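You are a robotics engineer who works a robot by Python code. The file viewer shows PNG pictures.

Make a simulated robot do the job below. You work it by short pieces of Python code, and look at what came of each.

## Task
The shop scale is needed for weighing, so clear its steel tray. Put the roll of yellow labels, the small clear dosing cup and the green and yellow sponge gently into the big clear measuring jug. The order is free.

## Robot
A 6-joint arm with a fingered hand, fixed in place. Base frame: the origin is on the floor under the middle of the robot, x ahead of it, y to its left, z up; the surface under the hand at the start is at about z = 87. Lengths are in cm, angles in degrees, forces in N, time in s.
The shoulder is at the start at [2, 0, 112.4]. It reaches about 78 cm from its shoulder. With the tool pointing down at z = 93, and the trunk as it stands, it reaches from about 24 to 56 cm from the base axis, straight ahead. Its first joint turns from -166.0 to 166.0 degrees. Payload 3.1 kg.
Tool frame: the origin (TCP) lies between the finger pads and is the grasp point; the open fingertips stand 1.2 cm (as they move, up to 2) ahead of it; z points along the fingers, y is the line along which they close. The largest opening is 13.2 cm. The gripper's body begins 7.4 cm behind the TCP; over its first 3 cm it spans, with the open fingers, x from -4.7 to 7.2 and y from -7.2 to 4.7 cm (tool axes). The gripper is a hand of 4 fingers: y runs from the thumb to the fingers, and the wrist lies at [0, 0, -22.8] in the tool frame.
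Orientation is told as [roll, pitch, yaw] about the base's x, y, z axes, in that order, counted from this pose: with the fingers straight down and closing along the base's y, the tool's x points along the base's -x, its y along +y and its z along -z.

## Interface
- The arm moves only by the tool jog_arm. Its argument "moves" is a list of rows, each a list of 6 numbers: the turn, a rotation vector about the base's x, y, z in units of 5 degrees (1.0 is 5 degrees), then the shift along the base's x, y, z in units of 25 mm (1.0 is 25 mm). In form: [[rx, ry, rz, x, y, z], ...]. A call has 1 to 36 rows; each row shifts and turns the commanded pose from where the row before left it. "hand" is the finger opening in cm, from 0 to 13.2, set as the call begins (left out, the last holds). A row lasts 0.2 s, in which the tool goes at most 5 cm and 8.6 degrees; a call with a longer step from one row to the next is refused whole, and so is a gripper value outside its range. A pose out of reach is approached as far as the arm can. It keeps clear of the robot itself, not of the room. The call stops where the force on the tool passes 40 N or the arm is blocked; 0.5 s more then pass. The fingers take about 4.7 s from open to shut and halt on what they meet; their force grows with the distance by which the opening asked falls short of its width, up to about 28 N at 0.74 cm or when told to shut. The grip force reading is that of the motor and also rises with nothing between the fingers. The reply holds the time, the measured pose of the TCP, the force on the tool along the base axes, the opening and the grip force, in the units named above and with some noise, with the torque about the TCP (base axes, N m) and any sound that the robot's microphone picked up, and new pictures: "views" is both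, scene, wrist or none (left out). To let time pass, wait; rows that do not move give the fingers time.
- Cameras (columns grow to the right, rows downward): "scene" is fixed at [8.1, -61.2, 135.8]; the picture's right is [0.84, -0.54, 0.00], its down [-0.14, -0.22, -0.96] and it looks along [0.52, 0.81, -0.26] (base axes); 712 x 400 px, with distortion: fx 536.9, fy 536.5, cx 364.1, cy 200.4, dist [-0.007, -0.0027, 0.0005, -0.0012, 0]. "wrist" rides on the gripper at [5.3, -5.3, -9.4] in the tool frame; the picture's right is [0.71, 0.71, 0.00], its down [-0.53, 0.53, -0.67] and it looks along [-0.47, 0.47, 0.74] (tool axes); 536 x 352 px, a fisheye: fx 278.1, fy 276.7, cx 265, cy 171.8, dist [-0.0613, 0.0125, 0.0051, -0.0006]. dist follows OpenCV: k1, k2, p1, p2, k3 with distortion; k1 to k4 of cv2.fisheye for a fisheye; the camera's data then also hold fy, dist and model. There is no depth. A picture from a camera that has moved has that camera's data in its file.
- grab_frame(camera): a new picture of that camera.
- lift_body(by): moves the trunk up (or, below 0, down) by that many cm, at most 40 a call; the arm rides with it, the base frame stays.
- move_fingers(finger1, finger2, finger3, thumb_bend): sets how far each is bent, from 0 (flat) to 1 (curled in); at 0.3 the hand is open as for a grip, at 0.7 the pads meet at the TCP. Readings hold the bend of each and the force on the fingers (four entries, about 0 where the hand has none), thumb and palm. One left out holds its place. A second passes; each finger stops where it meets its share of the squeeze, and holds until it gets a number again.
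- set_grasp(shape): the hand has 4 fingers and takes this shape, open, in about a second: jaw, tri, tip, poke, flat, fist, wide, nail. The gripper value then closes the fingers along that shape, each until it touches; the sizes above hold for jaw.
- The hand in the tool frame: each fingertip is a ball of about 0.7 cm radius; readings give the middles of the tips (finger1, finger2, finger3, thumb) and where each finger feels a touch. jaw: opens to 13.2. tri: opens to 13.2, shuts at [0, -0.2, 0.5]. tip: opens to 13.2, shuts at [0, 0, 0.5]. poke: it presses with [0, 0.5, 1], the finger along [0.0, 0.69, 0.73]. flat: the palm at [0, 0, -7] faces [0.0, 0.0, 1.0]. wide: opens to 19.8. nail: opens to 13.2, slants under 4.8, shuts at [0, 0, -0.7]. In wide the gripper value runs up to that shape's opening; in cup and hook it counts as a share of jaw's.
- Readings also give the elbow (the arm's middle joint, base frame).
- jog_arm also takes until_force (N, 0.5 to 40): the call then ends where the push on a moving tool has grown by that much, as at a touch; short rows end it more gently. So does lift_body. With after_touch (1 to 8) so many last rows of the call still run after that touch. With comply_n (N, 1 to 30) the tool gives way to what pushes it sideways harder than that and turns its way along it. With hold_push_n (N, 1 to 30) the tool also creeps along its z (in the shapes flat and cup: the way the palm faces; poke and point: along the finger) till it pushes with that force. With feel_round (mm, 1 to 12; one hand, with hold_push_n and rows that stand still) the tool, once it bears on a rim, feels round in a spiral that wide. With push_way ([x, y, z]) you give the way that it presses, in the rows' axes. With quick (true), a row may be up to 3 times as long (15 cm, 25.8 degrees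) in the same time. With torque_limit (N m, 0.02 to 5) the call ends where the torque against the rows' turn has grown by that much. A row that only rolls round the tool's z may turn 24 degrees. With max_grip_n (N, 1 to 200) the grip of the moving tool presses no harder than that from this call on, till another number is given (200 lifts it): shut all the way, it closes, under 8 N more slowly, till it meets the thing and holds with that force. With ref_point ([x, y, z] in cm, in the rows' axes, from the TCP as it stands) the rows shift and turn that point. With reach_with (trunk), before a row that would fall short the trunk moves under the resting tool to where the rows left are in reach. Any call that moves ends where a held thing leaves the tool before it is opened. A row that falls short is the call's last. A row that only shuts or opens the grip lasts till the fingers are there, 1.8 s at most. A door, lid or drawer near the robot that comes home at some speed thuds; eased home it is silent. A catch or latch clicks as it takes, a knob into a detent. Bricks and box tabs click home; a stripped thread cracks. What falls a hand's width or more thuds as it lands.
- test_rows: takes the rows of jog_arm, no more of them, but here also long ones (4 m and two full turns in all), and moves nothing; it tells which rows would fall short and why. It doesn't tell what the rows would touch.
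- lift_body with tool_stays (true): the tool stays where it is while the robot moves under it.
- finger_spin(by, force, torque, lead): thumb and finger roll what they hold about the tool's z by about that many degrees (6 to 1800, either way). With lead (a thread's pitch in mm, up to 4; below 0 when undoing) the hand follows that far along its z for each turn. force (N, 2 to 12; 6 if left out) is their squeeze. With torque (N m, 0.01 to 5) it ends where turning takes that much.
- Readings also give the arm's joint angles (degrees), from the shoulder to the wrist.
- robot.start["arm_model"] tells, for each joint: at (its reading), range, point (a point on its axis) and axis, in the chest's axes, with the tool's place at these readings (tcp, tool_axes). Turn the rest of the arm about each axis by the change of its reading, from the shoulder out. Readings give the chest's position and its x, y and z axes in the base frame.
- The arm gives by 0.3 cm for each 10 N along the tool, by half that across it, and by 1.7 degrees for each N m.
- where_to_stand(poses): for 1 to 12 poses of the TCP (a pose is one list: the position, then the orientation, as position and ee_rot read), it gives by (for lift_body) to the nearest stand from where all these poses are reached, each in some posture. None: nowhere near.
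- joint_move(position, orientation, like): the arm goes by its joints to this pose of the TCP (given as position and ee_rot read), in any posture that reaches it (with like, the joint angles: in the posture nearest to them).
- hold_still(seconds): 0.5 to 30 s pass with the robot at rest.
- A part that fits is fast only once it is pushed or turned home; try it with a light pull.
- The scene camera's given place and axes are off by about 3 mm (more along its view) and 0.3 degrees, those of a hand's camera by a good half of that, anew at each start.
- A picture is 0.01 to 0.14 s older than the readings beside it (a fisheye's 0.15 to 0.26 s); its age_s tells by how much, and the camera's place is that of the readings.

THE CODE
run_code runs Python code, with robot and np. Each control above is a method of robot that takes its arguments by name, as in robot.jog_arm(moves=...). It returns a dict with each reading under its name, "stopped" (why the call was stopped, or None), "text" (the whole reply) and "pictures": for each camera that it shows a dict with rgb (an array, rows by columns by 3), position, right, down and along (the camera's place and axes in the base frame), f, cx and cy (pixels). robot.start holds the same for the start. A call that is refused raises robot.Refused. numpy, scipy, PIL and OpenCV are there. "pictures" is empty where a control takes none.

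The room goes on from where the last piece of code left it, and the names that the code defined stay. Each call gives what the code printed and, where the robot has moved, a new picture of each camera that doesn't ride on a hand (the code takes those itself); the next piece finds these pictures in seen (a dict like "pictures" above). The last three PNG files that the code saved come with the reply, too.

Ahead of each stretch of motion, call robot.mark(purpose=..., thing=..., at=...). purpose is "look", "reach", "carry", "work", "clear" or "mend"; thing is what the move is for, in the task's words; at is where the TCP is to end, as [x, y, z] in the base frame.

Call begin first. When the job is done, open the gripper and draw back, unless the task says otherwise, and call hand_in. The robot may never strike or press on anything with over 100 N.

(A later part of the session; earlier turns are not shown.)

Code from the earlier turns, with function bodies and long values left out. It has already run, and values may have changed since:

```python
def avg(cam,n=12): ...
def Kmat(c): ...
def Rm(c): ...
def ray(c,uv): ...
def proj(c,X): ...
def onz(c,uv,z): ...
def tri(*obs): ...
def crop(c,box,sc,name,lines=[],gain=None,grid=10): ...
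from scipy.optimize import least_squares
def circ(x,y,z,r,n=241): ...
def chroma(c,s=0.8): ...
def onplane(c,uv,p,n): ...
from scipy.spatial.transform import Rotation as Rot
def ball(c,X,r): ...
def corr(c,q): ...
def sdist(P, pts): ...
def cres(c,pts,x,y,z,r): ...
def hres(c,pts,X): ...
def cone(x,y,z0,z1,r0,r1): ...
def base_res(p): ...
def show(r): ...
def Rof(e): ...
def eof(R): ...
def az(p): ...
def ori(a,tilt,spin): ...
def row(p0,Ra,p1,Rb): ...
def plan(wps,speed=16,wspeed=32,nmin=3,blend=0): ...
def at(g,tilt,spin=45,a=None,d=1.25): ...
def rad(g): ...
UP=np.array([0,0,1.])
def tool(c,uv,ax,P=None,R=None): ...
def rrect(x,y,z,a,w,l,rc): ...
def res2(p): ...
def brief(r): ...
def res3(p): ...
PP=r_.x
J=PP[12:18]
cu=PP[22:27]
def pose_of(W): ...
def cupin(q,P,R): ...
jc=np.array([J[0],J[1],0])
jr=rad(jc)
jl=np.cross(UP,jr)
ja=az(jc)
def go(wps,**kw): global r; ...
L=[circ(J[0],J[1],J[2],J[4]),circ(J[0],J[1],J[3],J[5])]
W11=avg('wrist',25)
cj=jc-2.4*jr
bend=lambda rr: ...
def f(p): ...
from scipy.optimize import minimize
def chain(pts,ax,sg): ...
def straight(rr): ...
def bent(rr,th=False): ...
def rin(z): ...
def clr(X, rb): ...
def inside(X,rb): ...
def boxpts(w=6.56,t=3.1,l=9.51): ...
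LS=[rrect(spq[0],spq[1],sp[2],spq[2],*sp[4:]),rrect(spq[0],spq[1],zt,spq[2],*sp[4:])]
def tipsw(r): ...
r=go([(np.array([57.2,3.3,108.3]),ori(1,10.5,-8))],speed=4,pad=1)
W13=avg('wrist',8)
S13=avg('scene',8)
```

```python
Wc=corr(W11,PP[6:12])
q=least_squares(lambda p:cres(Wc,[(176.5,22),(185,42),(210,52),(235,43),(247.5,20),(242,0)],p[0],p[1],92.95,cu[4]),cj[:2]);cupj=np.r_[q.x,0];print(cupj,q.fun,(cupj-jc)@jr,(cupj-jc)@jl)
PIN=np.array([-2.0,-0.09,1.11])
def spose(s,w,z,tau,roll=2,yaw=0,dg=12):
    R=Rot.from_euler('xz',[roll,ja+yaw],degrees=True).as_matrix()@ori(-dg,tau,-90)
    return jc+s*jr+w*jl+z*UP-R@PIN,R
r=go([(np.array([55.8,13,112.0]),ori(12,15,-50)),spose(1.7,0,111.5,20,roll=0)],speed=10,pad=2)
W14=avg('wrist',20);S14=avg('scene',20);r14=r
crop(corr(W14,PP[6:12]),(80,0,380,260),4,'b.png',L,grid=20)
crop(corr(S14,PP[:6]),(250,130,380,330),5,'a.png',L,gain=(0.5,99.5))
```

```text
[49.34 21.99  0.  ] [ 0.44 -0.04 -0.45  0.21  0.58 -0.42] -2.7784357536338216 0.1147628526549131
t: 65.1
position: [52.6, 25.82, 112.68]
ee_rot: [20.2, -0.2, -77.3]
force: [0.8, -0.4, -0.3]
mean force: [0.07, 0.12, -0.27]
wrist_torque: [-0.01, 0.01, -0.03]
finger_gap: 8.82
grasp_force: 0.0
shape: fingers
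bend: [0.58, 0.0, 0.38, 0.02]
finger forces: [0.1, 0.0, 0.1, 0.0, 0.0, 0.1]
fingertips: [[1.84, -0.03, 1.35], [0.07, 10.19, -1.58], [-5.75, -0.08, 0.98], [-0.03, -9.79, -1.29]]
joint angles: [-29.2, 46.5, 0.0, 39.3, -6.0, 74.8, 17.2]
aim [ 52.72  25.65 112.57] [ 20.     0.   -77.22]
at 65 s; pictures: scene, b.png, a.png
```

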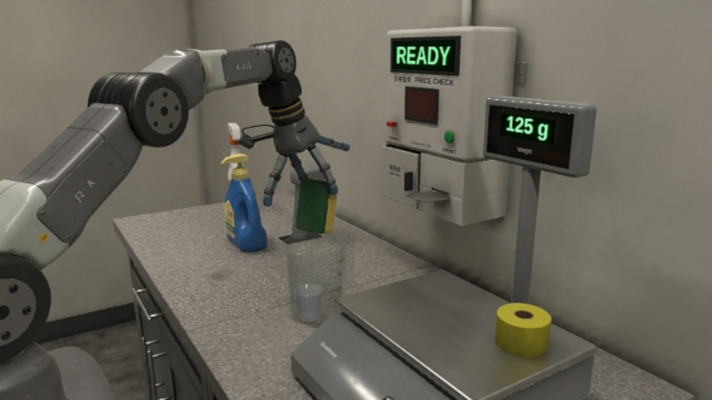

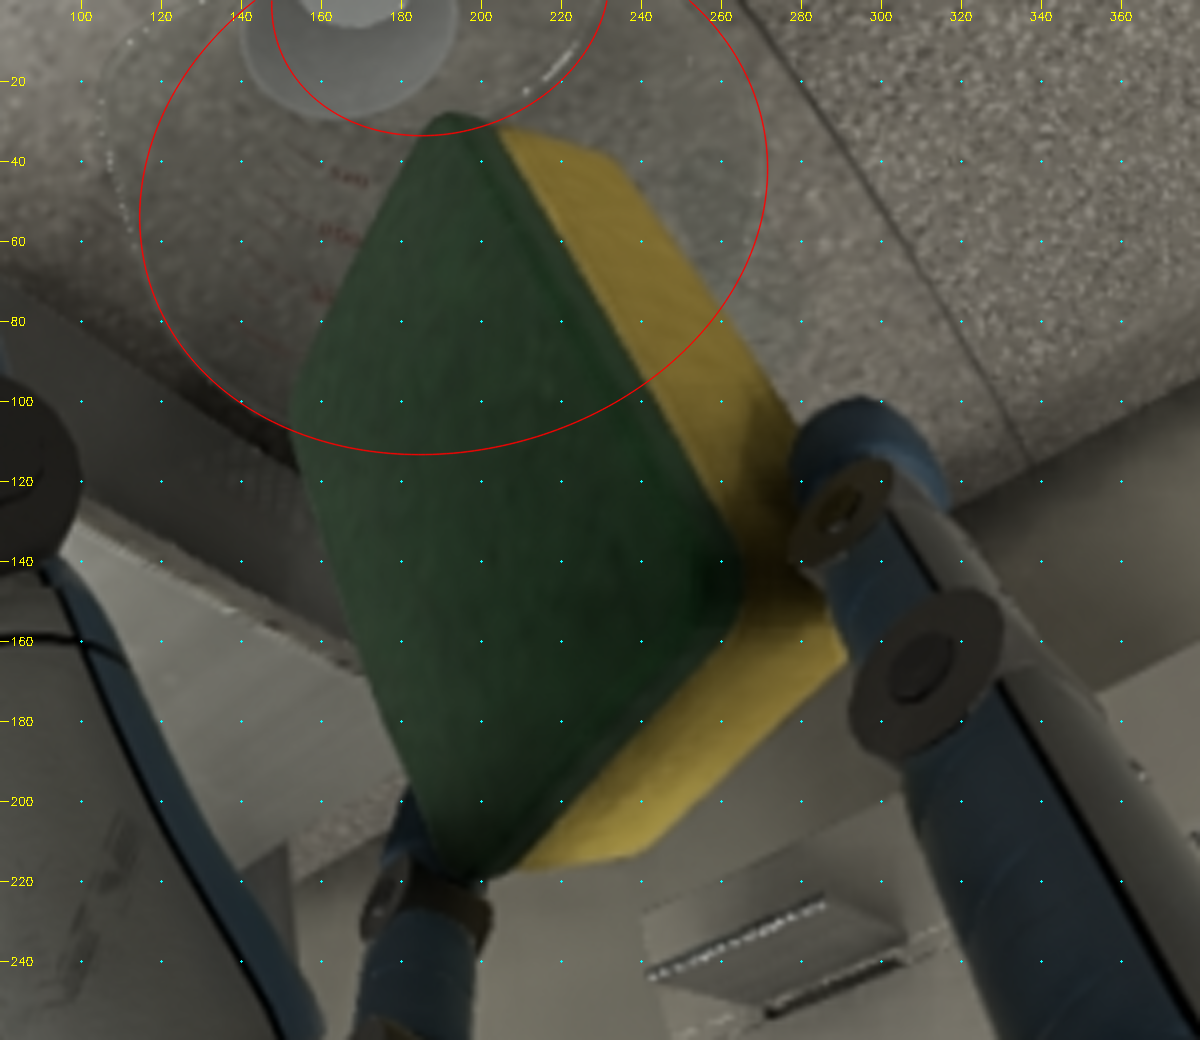

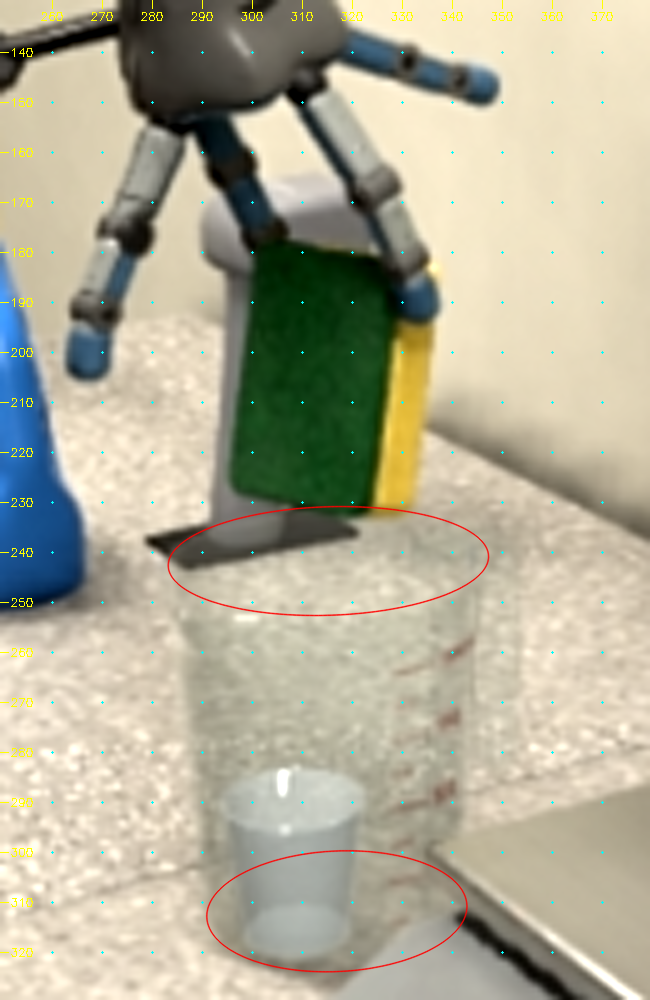

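```python
Wc=corr(W14,PP[6:12]);Sc=corr(S14,PP[:6])
Jm=np.c_[jr,jl,UP]
def slab(xs):  # sponge frame: x thickness (green at -), y width, z length
    P=rrect(0,0,0,0,6.5,9.45,.9);return np.concatenate([np.c_[np.full(len(P),x),P[:,0],P[:,1]] for x in xs])
def spw(q,X): return (X@Rot.from_rotvec(np.radians(q[3:])).as_matrix().T+q[:3])@Jm.T+jc
def f(q):
    A=spw(q,slab([-1.5,1.5]));G=spw(q,slab([-1.5,-0.85]))
    return np.r_[hres(Wc,[(193,28),(170,63),(152,103),(165,148),(180,190),(218,34.5),(232,39.5),(255,72),(265,189),(240,213),(220,216.5)],A)/2,
      hres(Wc,[(208,37),(230,76),(255,120),(240,183)],G)/2,
      hres(Sc,[(299.5,190),(295.3,224),(310,231),(322,233.3),(331,232.5),(334,215),(336.3,197),(312,178.5)],A),hres(Sc,[(328.3,198),(324.5,228)],G)]
q=least_squares(f,[1,0,108,0,8,0]);print(q.x,q.fun);SQ=q.x
P14=np.array(r14['position']);R14=Rof(r14['ee_rot'])
SR=R14.T@Jm@Rot.from_rotvec(np.radians(SQ[3:])).as_matrix();SC=R14.T@(Jm@SQ[:3]+jc-P14)
print(SR,SC,[SR.T@(np.array(t)-SC) for t in r14['fingertips']])
crop(chroma(Wc),(80,0,380,160),4,'b.png',L+[circ(cupj[0],cupj[1],92.95,cu[4])],gain=(8,72),grid=20)
for uv in [(310.5,146),(324.5,167),(330.5,183),(333.5,189.5)]: print(tool(Sc,uv,1,P14,R14))
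```

```text
[  0.7    0.07 108.46   0.04  14.43  -1.65] [-0.07  0.37 -0.27  0.39  0.88 -0.44  0.01  0.89  0.14 -0.71 -0.71 -0.26
  0.16  0.31 -0.22  0.13  0.23 -0.25 -0.73 -0.87  0.44  0.62  0.55  0.76
  0.46]
[[ 0.18  0.98  0.04]
 [ 0.81 -0.17  0.56]
 [ 0.56 -0.06 -0.82]] [-2.31 -2.03  3.75] [array([1. , 3.9, 3.3]), array([ 7.3,  0.6, 11.4]), array([-0.58, -3.54,  3.24]), array([-8.7 ,  3.88, -0.11])]
[-3.43  0.   -7.53]
[-5.49  0.   -3.66]
[-5.74 -0.   -0.42]
[-6.01  0.    0.89]
at 65 s; pictures: b.png
```

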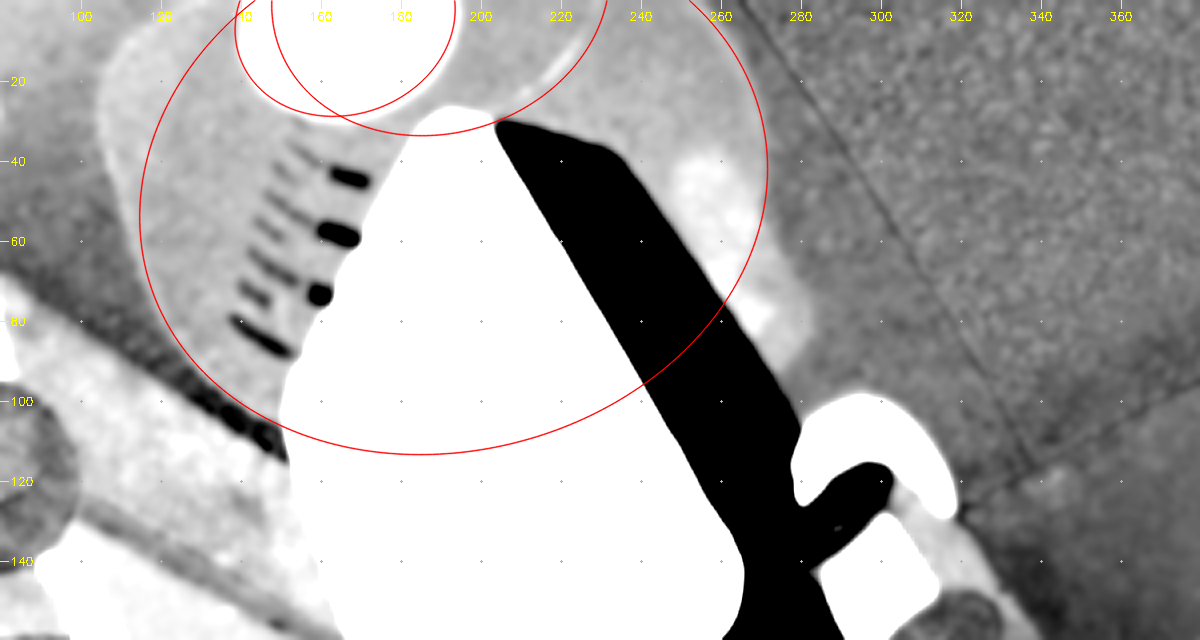

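```python
r=robot.move_fingers(thumb_bend=0.585);brief(r)
r=go([spose(1.6,0,105.7,18,roll=0)],speed=3.2,pad=2,max_grip_n=8)
W15=avg('wrist',15);S15=avg('scene',15);r15=r
crop(corr(W15,PP[6:12]),(80,0,380,260),4,'b.png',L,grid=20)
crop(corr(S15,PP[:6]),(250,160,380,330),6,'a.png',L,gain=(0.5,99.5))
```

```text
t: 66.4
position: [52.63, 25.81, 112.67]
ee_rot: [20.1, -0.2, -77.3]
force: [0.7, 0.5, -0.2]
mean force: [-0.02, 0.03, -0.01]
wrist_torque: [0.02, -0.01, 0.0]
finger_gap: 6.89
grasp_force: 0.0
shape: fingers
bend: [0.58, 0.0, 0.38, 0.31]
finger forces: [0.1, 0.0, 0.0, 0.0, 0.1, 0.0]
fingertips: [[1.72, 0.02, 1.25], [0.07, 10.19, -1.58], [-5.75, -0.08, 0.98], [0.05, -8.05, 0.11]]
joint angles: [-29.2, 46.5, 0.0, 39.3, -6.0, 74.8, 17.1]
t: 69.6
position: [52.72, 25.47, 106.58]
ee_rot: [18.3, 0.0, -77.4]
force: [-1.0, -0.7, -0.9]
mean force: [0.02, 0.05, -0.33]
wrist_torque: [0.03, -0.02, 0.01]
finger_gap: 1.98
grasp_force: 0.0
shape: fingers
bend: [0.57, 0.0, 0.44, 0.58]
finger forces: [0.0, 0.0, 0.0, 0.1, 0.1, 0.1]
fingertips: [[1.92, -0.09, 1.33], [0.07, 10.19, -1.58], [-4.83, 0.01, 0.76], [-0.02, -2.84, 0.57]]
joint angles: [-28.7, 46.8, 0.0, 50.8, -5.4, 64.8, 17.6]
aim [ 52.67  25.62 106.78] [ 18.     0.   -77.22]
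at 70 s; pictures: scene, b.png, a.png
```

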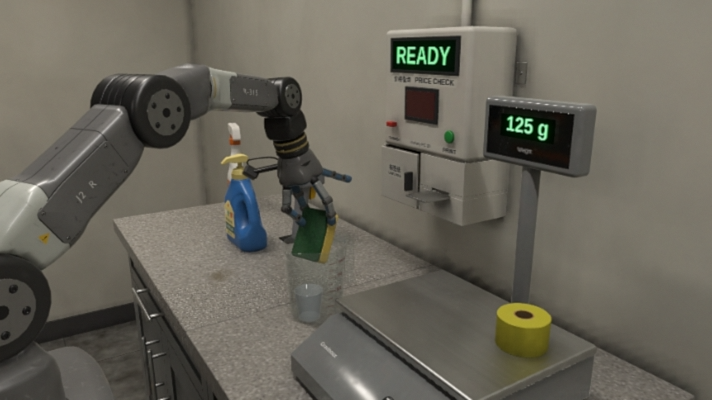

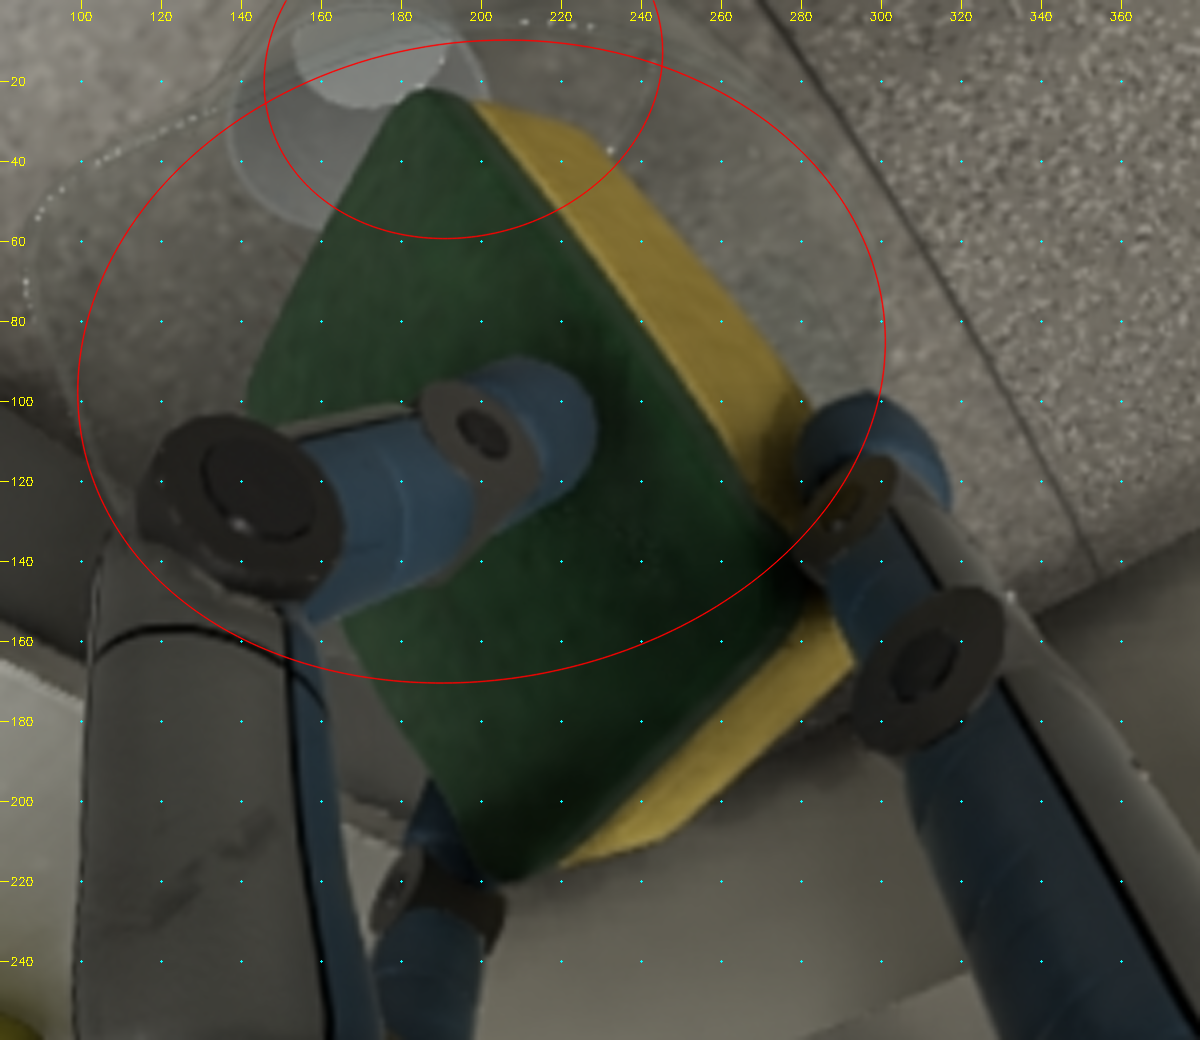

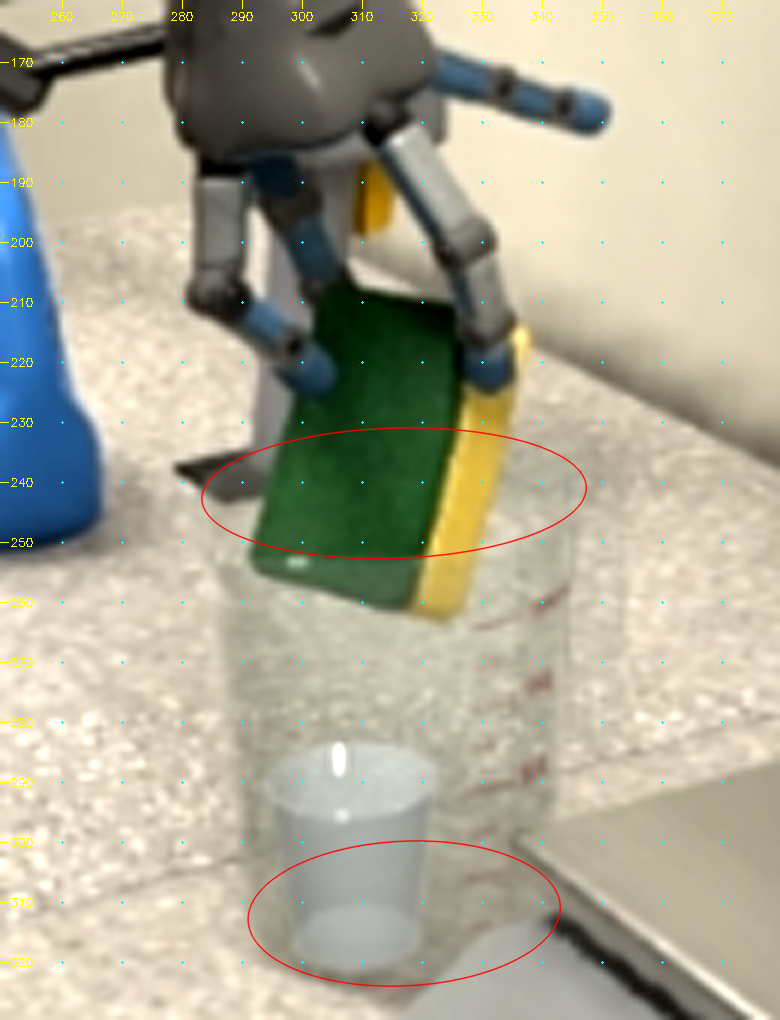

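```python
Wc=corr(W15,PP[6:12]);Sc=corr(S15,PP[:6])
def f(q):
    A=spw(q,slab([-1.5,1.5]));G=spw(q,slab([-1.5,-0.85]))
    return np.r_[hres(Wc,[(187,22),(162,56),(141.5,98),(165,155),(210,27.5),(226,33),(255,66)],A)/2,
      hres(Wc,[(200,28),(225,62),(250,98)],G)/2,
      hres(Sc,[(298,231),(291.3,252),(305,258.7),(317,261.7),(325,262.7),(330.5,247),(335,228),(318,209.5)],A),hres(Sc,[(325,234),(319,257)],G)]
q=least_squares(f,SQ);print(q.x,q.fun);SQ=q.x
P15=np.array(r15['position']);R15=Rof(r15['ee_rot'])
SR=R15.T@Jm@Rot.from_rotvec(np.radians(SQ[3:])).as_matrix();SC=R15.T@(Jm@SQ[:3]+jc-P15)
print(SR,SC,[SR.T@(np.array(t)-SC) for t in r15['fingertips']])
def rin2(X):
    a=np.degrees(np.arctan2(X[:,1],X[:,0]))%360;z=np.minimum(X[:,2],101.55)
    return rin(z)+1.2*np.cos(np.clip((a-169)/30,-1,1)*np.pi/2)**2*np.clip((z-99)/2.55,0,1)**1.5
def inside2(X,rb):
    rho=np.hypot(X[:,0],X[:,1]);z=X[:,2];ri=rin2(X)
    return np.where(z<101.55,ri-rho-rb,np.hypot(rho-ri-.1,z-101.55)-.1-rb)
F3=np.array([[3.4,-7.3],[5.6,-3.5],[5.45,-.6],[4.83,.76]])
for zb in (93,92,91,90):
    def ev(q):
        Q=Rot.from_rotvec(np.radians(q[2:5])).as_matrix();C=np.array([q[0],q[1],zb+4.73]);R=Q@SR.T;P=C-R@SC
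        F=lambda X:X@R.T+P;B=slab([-1.5,1.5])@Q.T+C
        return np.array([inside2(F(chain(straight(1.9),0,1)),.68).min(),inside2(F(chain(F3,0,-1)),.7).min(),inside2(F(chain(bent(2.84,True),1,-1)),.72).min(),inside2(B,0).min(),B[B[:,2]<94.5,0].min()-0.0])
    o=minimize(lambda x:-x[5],[2,0,0,2,0,0],constraints={'type':'ineq','fun':lambda x:ev(x[:5])-x[5]},bounds=[(0,3),(-2,2),(-8,8),(-10,10),(-12,12),(-2,2)],method='SLSQP')
    print(zb,o.x,ev(o.x[:5]))
```

```text
[  1.     0.2  101.54  50.42  -2.46  74.04] [ 0.83  7.67 -5.59  0.41  2.26  3.69  3.62 -5.46  3.73 -5.16 -3.28 -0.35
  3.71  0.26 -5.88  1.97  6.64 -5.69  6.8   2.37]
[[ 0.86 -0.17 -0.48]
 [ 0.29 -0.61  0.74]
 [-0.42 -0.77 -0.48]] [-1.77 -1.95  4.67] [array([5.12, 0.81, 1.19]), array([ 7.72, -2.93, 11.03]), array([-0.42,  2.33,  4.78]), array([2.97, 3.41, 0.46])]
93 [  0.  -2.   8. -10.  12.  -2.] [-0.5   3.38 -2.29 -0.53 -1.55]
92 [  0.  -2.   8. -10.  12.  -2.] [-1.35  3.17 -2.91 -0.59 -1.55]
91 [  0.  -2.   8. -10.  12.  -2.] [-2.36  2.5  -3.52 -0.66 -1.85]
90 [  0.  -2.   8. -10.  12.  -2.] [-3.46  1.64 -3.77 -0.72 -1.85]
at 70 s; pictures: none, as the robot has not moved
```

```python
q=least_squares(f,[0.3,0.1,102.6,0,21,0]);print(q.x,q.fun);SQ=q.x
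SR=R15.T@Jm@Rot.from_rotvec(np.radians(SQ[3:])).as_matrix();SC=R15.T@(Jm@SQ[:3]+jc-P15)
print(SR,SC,[SR.T@(np.array(t)-SC) for t in r15['fingertips']])
for zb in (93,92,91,90):
    o=minimize(lambda x:-x[5],[2,0,0,2,0,0],constraints={'type':'ineq','fun':lambda x:ev(x[:5])-x[5]},bounds=[(0,3),(-2,2),(-8,8),(-10,10),(-12,12),(-2,2)],method='SLSQP')
    print(zb,o.x,ev(o.x[:5]))
```

```text
[  0.31   0.38 102.76   1.4   23.91  -3.91] [ 0.1   0.37 -0.16  1.25 -0.3   0.24  0.11  0.39  0.28  0.46  1.63  0.06
  0.15  0.24 -0.09  0.22  0.68  0.58  1.05  1.01]
[[ 0.13  0.99  0.05]
 [ 0.73 -0.13  0.67]
 [ 0.67 -0.05 -0.74]] [-1.75 -2.24  3.28] [array([0.75, 3.45, 3.06]), array([ 6.07,  0.43, 12.01]), array([-0.45, -3.21,  3.23]), array([-2.03,  1.93,  1.69])]
93 [ 1.79 -0.37  5.88 -2.67 -0.14  0.47] [1.33 0.47 0.47 0.47 0.47]
92 [ 1.98 -0.28  4.48  0.74  0.03  0.42] [0.87 0.56 0.42 0.42 0.42]
91 [ 2.14 -0.09  2.26  3.65  0.09  0.34] [0.34 0.77 0.34 0.34 0.34]
90 [ 2.13 -0.01  3.37  4.78  0.14  0.24] [0.24 0.69 0.24 0.24 0.24]
at 70 s; pictures: none, as the robot has not moved
```

```python
def sp_pose(s,w,zb,rv):
    Q=Jm@Rot.from_rotvec(np.radians(rv)).as_matrix();C=Jm@np.array([s,w,zb+4.73])+jc;R=Q@SR.T;return C-R@SC,R
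r=go([sp_pose(1.4,0,96.3,[3,8,-1]),sp_pose(1.85,-0.2,93.6,[3.5,0.5,0])],speed=3.5,wspeed=16,pad=1,max_grip_n=4)
W16=avg('wrist',15);S16=avg('scene',15);r16=r
def spnow(r): return slab([-1.5,1.5])@SR.T@Rof(r['ee_rot']).T+np.array(r['position'])+Rof(r['ee_rot'])@SC
crop(corr(W16,PP[6:12]),(60,0,360,260),4,'b.png',L+[circ(cupj[0],cupj[1],92.95,cu[4])],grid=20)
crop(corr(S16,PP[:6]),(250,190,380,335),7,'a.png',L+[spnow(r)],gain=(0.5,99.5))
```

```text
t: 72.3
position: [52.74, 24.77, 102.38]
ee_rot: [40.5, 6.4, -73.0]
force: [0.4, 0.4, 0.7]
wrist_torque: [0.0, 0.01, 0.0]
finger_gap: 1.99
grasp_force: 0.0
shape: fingers
bend: [0.57, 0.0, 0.44, 0.58]
finger forces: [0.1, 0.0, 0.0, 0.0, 0.0, 0.0]
fingertips: [[1.95, 0.0, 1.26], [0.07, 10.19, -1.58], [-4.83, 0.01, 0.76], [-0.02, -2.84, 0.57]]
joint angles: [-26.6, 33.2, 0.0, 94.1, -7.2, 11.8, 18.4]
aim [ 52.83  24.76 102.44] [ 41.13   6.18 -72.92]
at 72 s; pictures: scene, b.png, a.png
```

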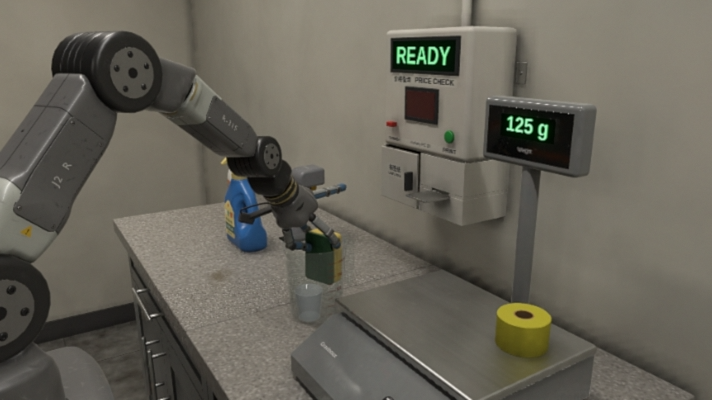

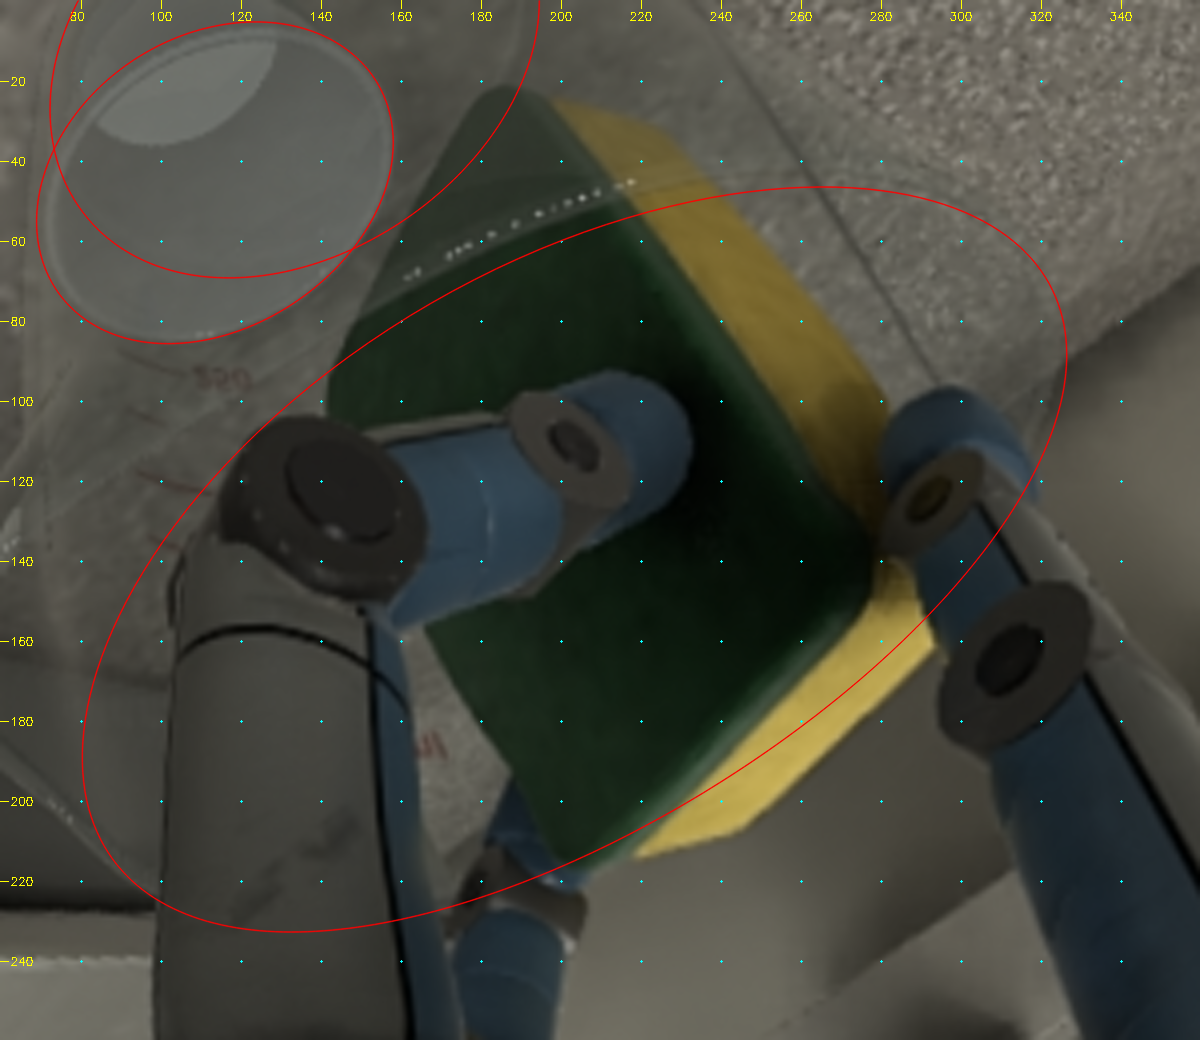

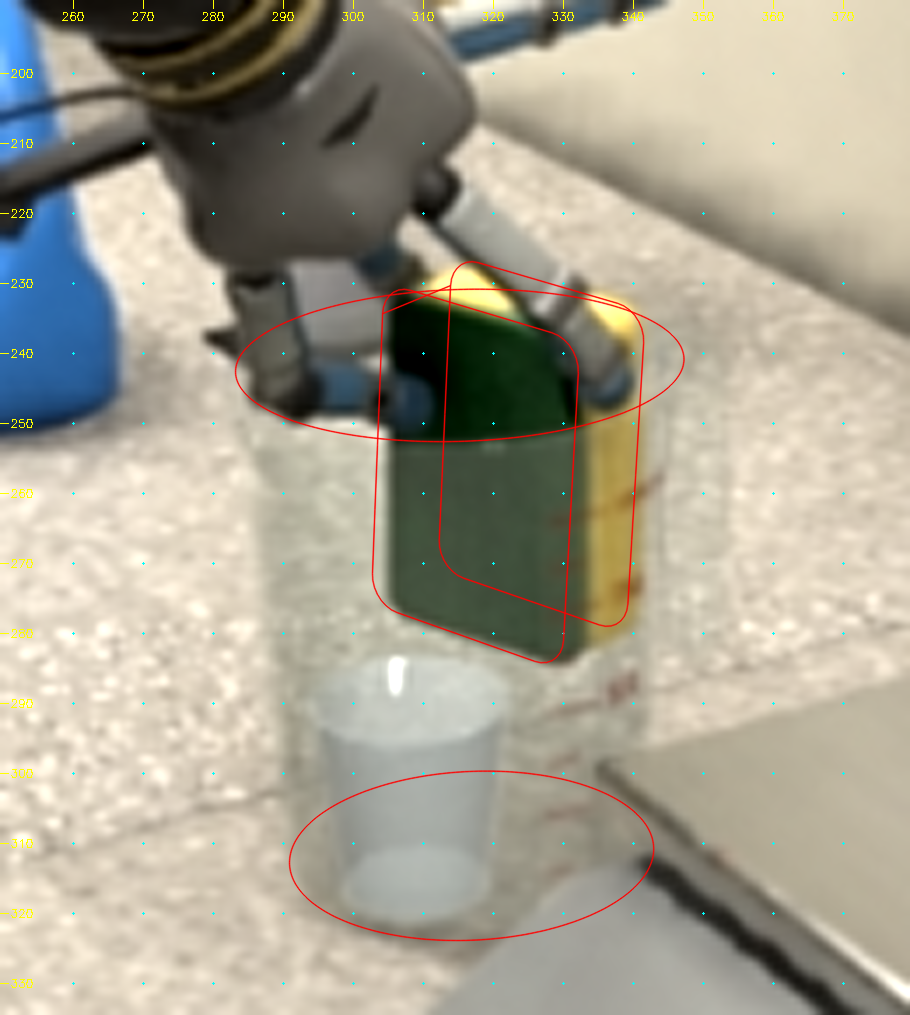

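```python
W16=avg('wrist',30)
crop(chroma(corr(W16,PP[6:12])),(20,0,360,260),4,'b.png',L,gain=(10,65),grid=20)
crop(chroma(corr(W11,PP[6:12])),(90,0,400,220),4,'a.png',L,gain=(8,70),grid=20)
```

```text
at 72 s; pictures: b.png, a.png
```

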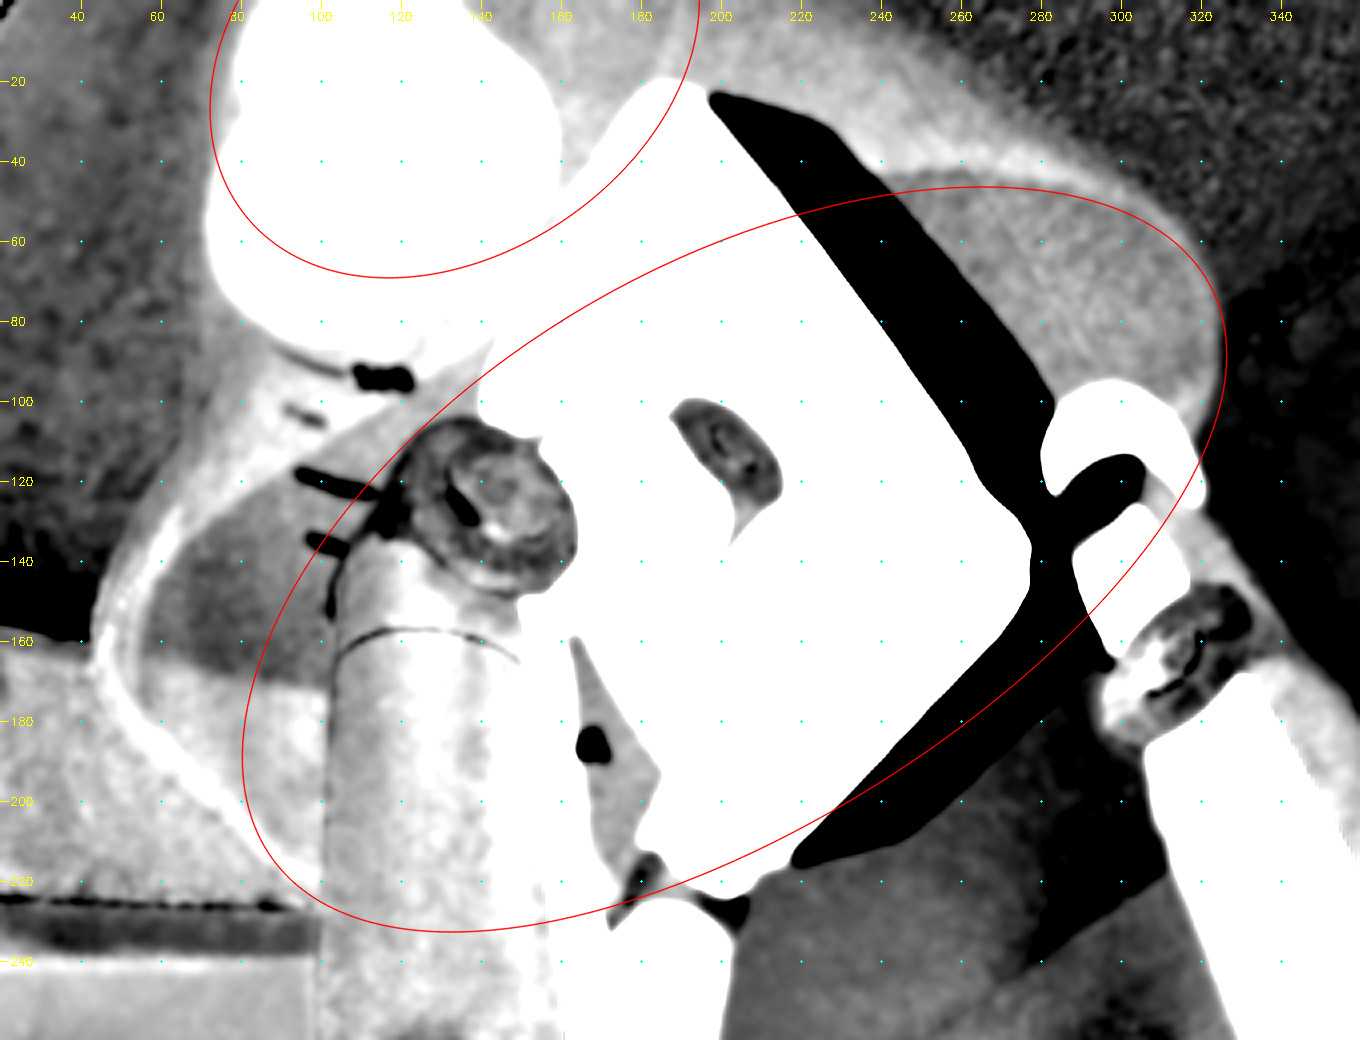

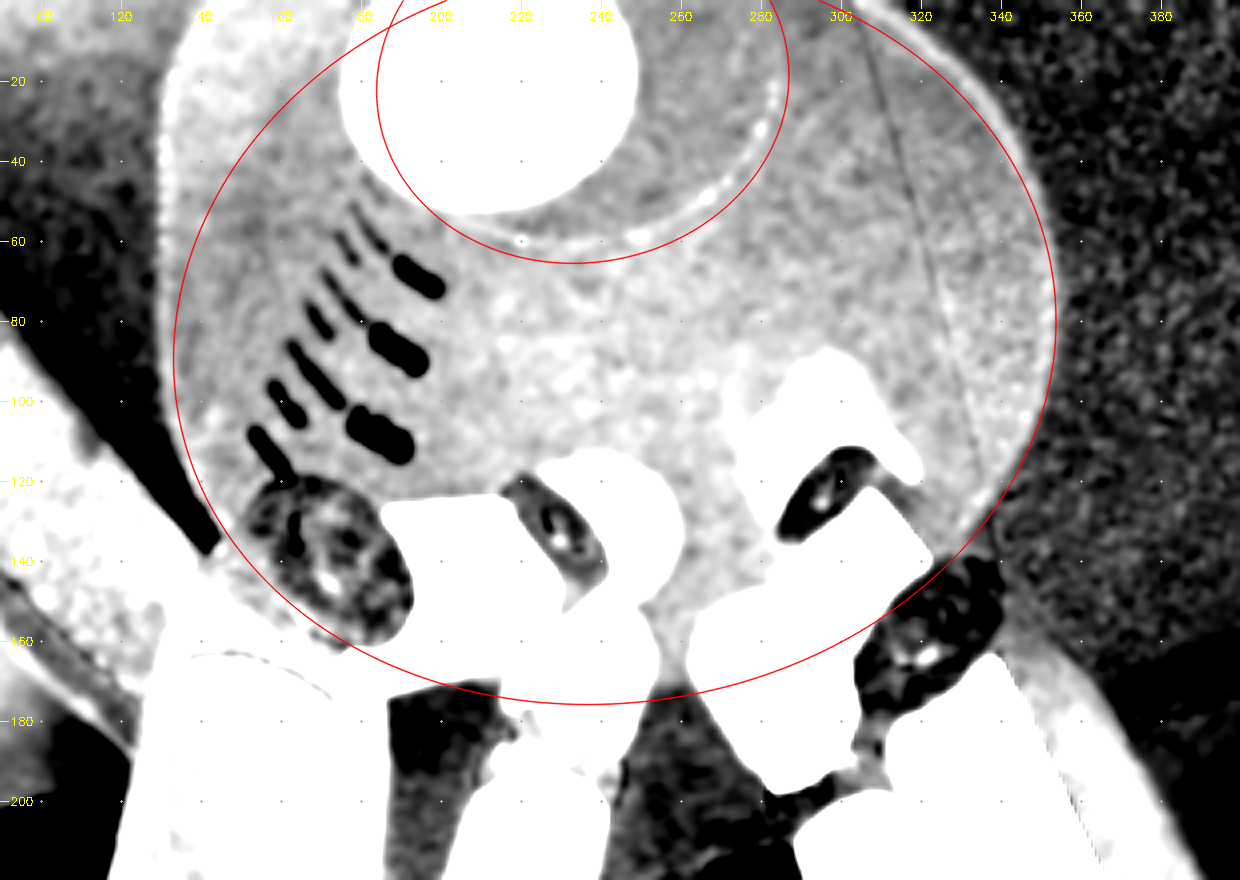

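```python
def f(p):
    return np.r_[cres(corr(W11,PP[6:12]),[(308,0),(335,23),(350,52),(353.5,80),(348,108),(333,133),(131,100),(137,119)],p[0],p[1],p[2],p[3]),
      cres(corr(W16,PP[6:12]),[(162,69),(182,58.5),(200,51.5),(217,45),(260,41.5)],p[0],p[1],p[2],p[3]-.08)/2,cres(corr(W16,PP[6:12]),[(325,85),(321,104),(92,219)],p[0],p[1],p[2],p[3])/2,(p[2]-101.61)/.1]
q=least_squares(f,[J[0],J[1],J[3],J[5]]);print(q.x,q.fun)
J=J.copy();J[:2]=q.x[:2];jc=np.array([J[0],J[1],0]);L=[circ(J[0],J[1],J[2],J[4]),circ(J[0],J[1],J[3],J[5])]
print('cup',Jm.T@(cupj-jc))
b1=np.array([1.95,0,1.26]);b3=np.array([-4.83,0,.76]);PM=(b1+b3)/2;AX=(b1-b3)/np.linalg.norm(b1-b3)
def piv(d):
    Q=Rot.from_rotvec(-AX*np.radians(d)).as_matrix();return Q@SR,PM+Q@(SC-PM)
t_=np.linspace(0,2*np.pi,33);PALM=np.concatenate([np.c_[(4.25+.4*np.cos(4*t_))*np.cos(t_),(4.25+.4*np.cos(4*t_))*np.sin(t_),np.full(33,z)] for z in(-7,-8.2)])
PATH=[]
for zb,d in [(91.7,2),(91,10),(90.3,18),(89,24),(87.6,27)]:
    SR2,SC2=piv(d)
    def pose(q):
        Q=Rot.from_rotvec(np.radians(q[2:5])).as_matrix();C=np.array([q[0],q[1],zb+4.73]);R=Q@SR2.T;return C-R@SC2,R,Q,C
    def ev(q):
        P,R,Q,C=pose(q);F=lambda X:X@R.T+P;B=slab([-1.5,1.5])@Q.T+C
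        return np.array([inside2(F(chain(straight(1.95),0,1)),.68).min(),inside2(F(chain(F3,0,-1)),.7).min()-(.4 if zb<89.5 else 0),inside2(F(chain(bent(2.84,True),1,-1)),.72).min(),inside2(F(PALM),0).min(),clr(F(chain(straight(10.2),1,1)),.7).min(),
          inside2(B,0).min()+.2,B[(B[:,2]<93.5)&(B[:,2]>92),0].min()-0.1+.3])
    o=minimize(lambda x:-x[5]+.002*(x[2:5]**2).sum(),[2,0,0,2,0,0],constraints={'type':'ineq','fun':lambda x:ev(x[:5])-x[5]},bounds=[(0,3),(-2,2),(-8,8),(-10,10),(-12,12),(-2,2)],method='SLSQP')
    P,R,_,_=pose(o.x[:5]);PATH.append((Jm@P+jc,Jm@R))
    print(zb,o.x,ev(o.x[:5]),PATH[-1][0],eof(PATH[-1][1]))
```

```text
[ 51.73  23.07 101.51   6.03] [-0.67 -0.36  0.57  0.71 -0.33 -1.01 -0.17 -0.27 -0.02 -0.09  0.07 -0.55
  0.69  0.62  0.68  1.36 -1.01]
cup [-2.62  0.03  0.  ]
91.7 [ 2.09 -0.22  2.66  2.58  0.72  0.55] [0.55 0.65 0.55 1.76 5.83 0.55 0.55] [ 53.01  24.97 100.55] [ 37.18   5.18 -72.44]
Traceback (most recent call last):
  File "code49", line 21, in <module>
    o=minimize(lambda x:-x[5]+.002*(x[2:5]**2).sum(),[2,0,0,2,0,0],constraints={'type':'ineq','fun':lambda x:ev(x[:5])-x[5]},bounds=[(0,3),(-2,2),(-8,8),(-10,10),(-12,12),(-2,2)],method='SLSQP')
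  File "code49", line 21, in <lambda>
    o=minimize(lambda x:-x[5]+.002*(x[2:5]**2).sum(),[2,0,0,2,0,0],constraints={'type':'ineq','fun':lambda x:ev(x[:5])-x[5]},bounds=[(0,3),(-2,2),(-8,8),(-10,10),(-12,12),(-2,2)],method='SLSQP')
                                                                                                             ~~^^^^^^^
  File "code49", line 20, in ev
    inside2(B,0).min()+.2,B[(B[:,2]<93.5)&(B[:,2]>92),0].min()-0.1+.3])
                          ~~~~~~~~~~~~~~~~~~~~~~~~~~~~~~~~~~^^
ValueError: zero-size array to reduction operation minimum which has no identity
at 72 s; pictures: none, as the robot has not moved
```

```python
PATH=[]
for zb,d in [(91.7,2),(91,10),(90.3,18),(89,24),(87.6,27)]:
    SR2,SC2=piv(d)
    def ev(q):
        P,R,Q,C=pose(q);F=lambda X:X@R.T+P;B=slab([-1.5,1.5])@Q.T+C
        return np.array([inside2(F(chain(straight(1.95),0,1)),.68).min(),inside2(F(chain(F3,0,-1)),.7).min()-(.4 if zb<89.5 else 0),inside2(F(chain(bent(2.84,True),1,-1)),.72).min(),inside2(F(PALM),0).min(),clr(F(chain(straight(10.2),1,1)),.7).min(),
          inside2(B,0).min()+.2,(C+Q@[-1.5,0,93-C[2]])[0]-0.1+.3])
    o=minimize(lambda x:-x[5]+.002*(x[2:5]**2).sum(),[2,0,0,2,0,0],constraints={'type':'ineq','fun':lambda x:ev(x[:5])-x[5]},bounds=[(0,3),(-2,2),(-8,8),(-10,10),(-12,12),(-2,2)],method='SLSQP')
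    P,R,_,_=pose(o.x[:5]);PATH.append((Jm@P+jc,Jm@R))
    print(zb,o.x,ev(o.x[:5]),PATH[-1][0],eof(PATH[-1][1]))
```

```text
91.7 [ 2.05 -0.28  2.01  3.24  0.29  0.56] [0.56 0.66 0.56 1.82 5.78 0.56 0.56] [ 53.02  24.97 100.54] [ 36.61   4.43 -72.89]
91 [ 1.99 -0.17  2.99  1.97  1.14  0.6 ] [0.6  0.6  0.6  2.28 4.71 0.6  0.6 ] [52.98 24.96 99.95] [ 29.73   5.92 -72.48]
90.3 [ 1.92 -0.15  2.54  1.16  0.22  0.58] [0.58 0.6  0.66 2.61 3.67 0.58 0.58] [52.99 24.99 99.3 ] [ 22.54   5.83 -73.86]
89 [ 1.73 -0.07 -0.44  1.83  0.42  0.41] [0.41 0.41 0.41 1.95 2.14 0.57 0.41] [52.84 25.23 97.96] [ 16.33   2.93 -74.05]
87.6 [ 1.62 -0.07 -0.75  2.07 -0.    0.35] [0.35 0.35 0.35 1.14 0.77 0.56 0.35] [52.81 25.23 96.57] [ 13.15   2.64 -74.69]
at 72 s; pictures: none, as the robot has not moved
```

```python
robot.mark(purpose='carry',thing='green and yellow sponge',at=[float(v) for v in PATH[-1][0]])
r=go([(PATH[0][0]-0.25*jr,PATH[0][1]),(PATH[1][0]-.1*jr,PATH[1][1]),PATH[2]],speed=2.2,wspeed=10,until_force=3)
W17=avg('wrist',20);S17=avg('scene',20);r17=r
crop(corr(W17,PP[6:12]),(40,0,380,260),4,'b.png',L+[circ(cupj[0],cupj[1],92.95,cu[4])],grid=20)
crop(corr(S17,PP[:6]),(250,190,380,335),7,'a.png',L,gain=(0.5,99.5))
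```

```text
t: 75.7
position: [53.02, 25.15, 99.35]
ee_rot: [23.1, 5.7, -73.5]
force: [-0.6, -0.5, 0.0]
wrist_torque: [0.02, 0.03, 0.03]
finger_gap: 1.97
grasp_force: 0.2
shape: fingers
bend: [0.57, 0.0, 0.44, 0.58]
finger forces: [0.1, 0.1, 0.0, 0.0, 0.0, 0.1]
fingertips: [[1.95, 0.0, 1.26], [0.07, 10.19, -1.58], [-4.83, 0.01, 0.76], [-0.05, -2.72, 0.58]]
joint angles: [-25.4, 44.9, 0.0, 71.6, 2.9, 39.7, 8.2]
aim [52.99 24.99 99.3 ] [ 22.54   5.83 -73.86]
at 76 s; pictures: scene, b.png, a.png
```

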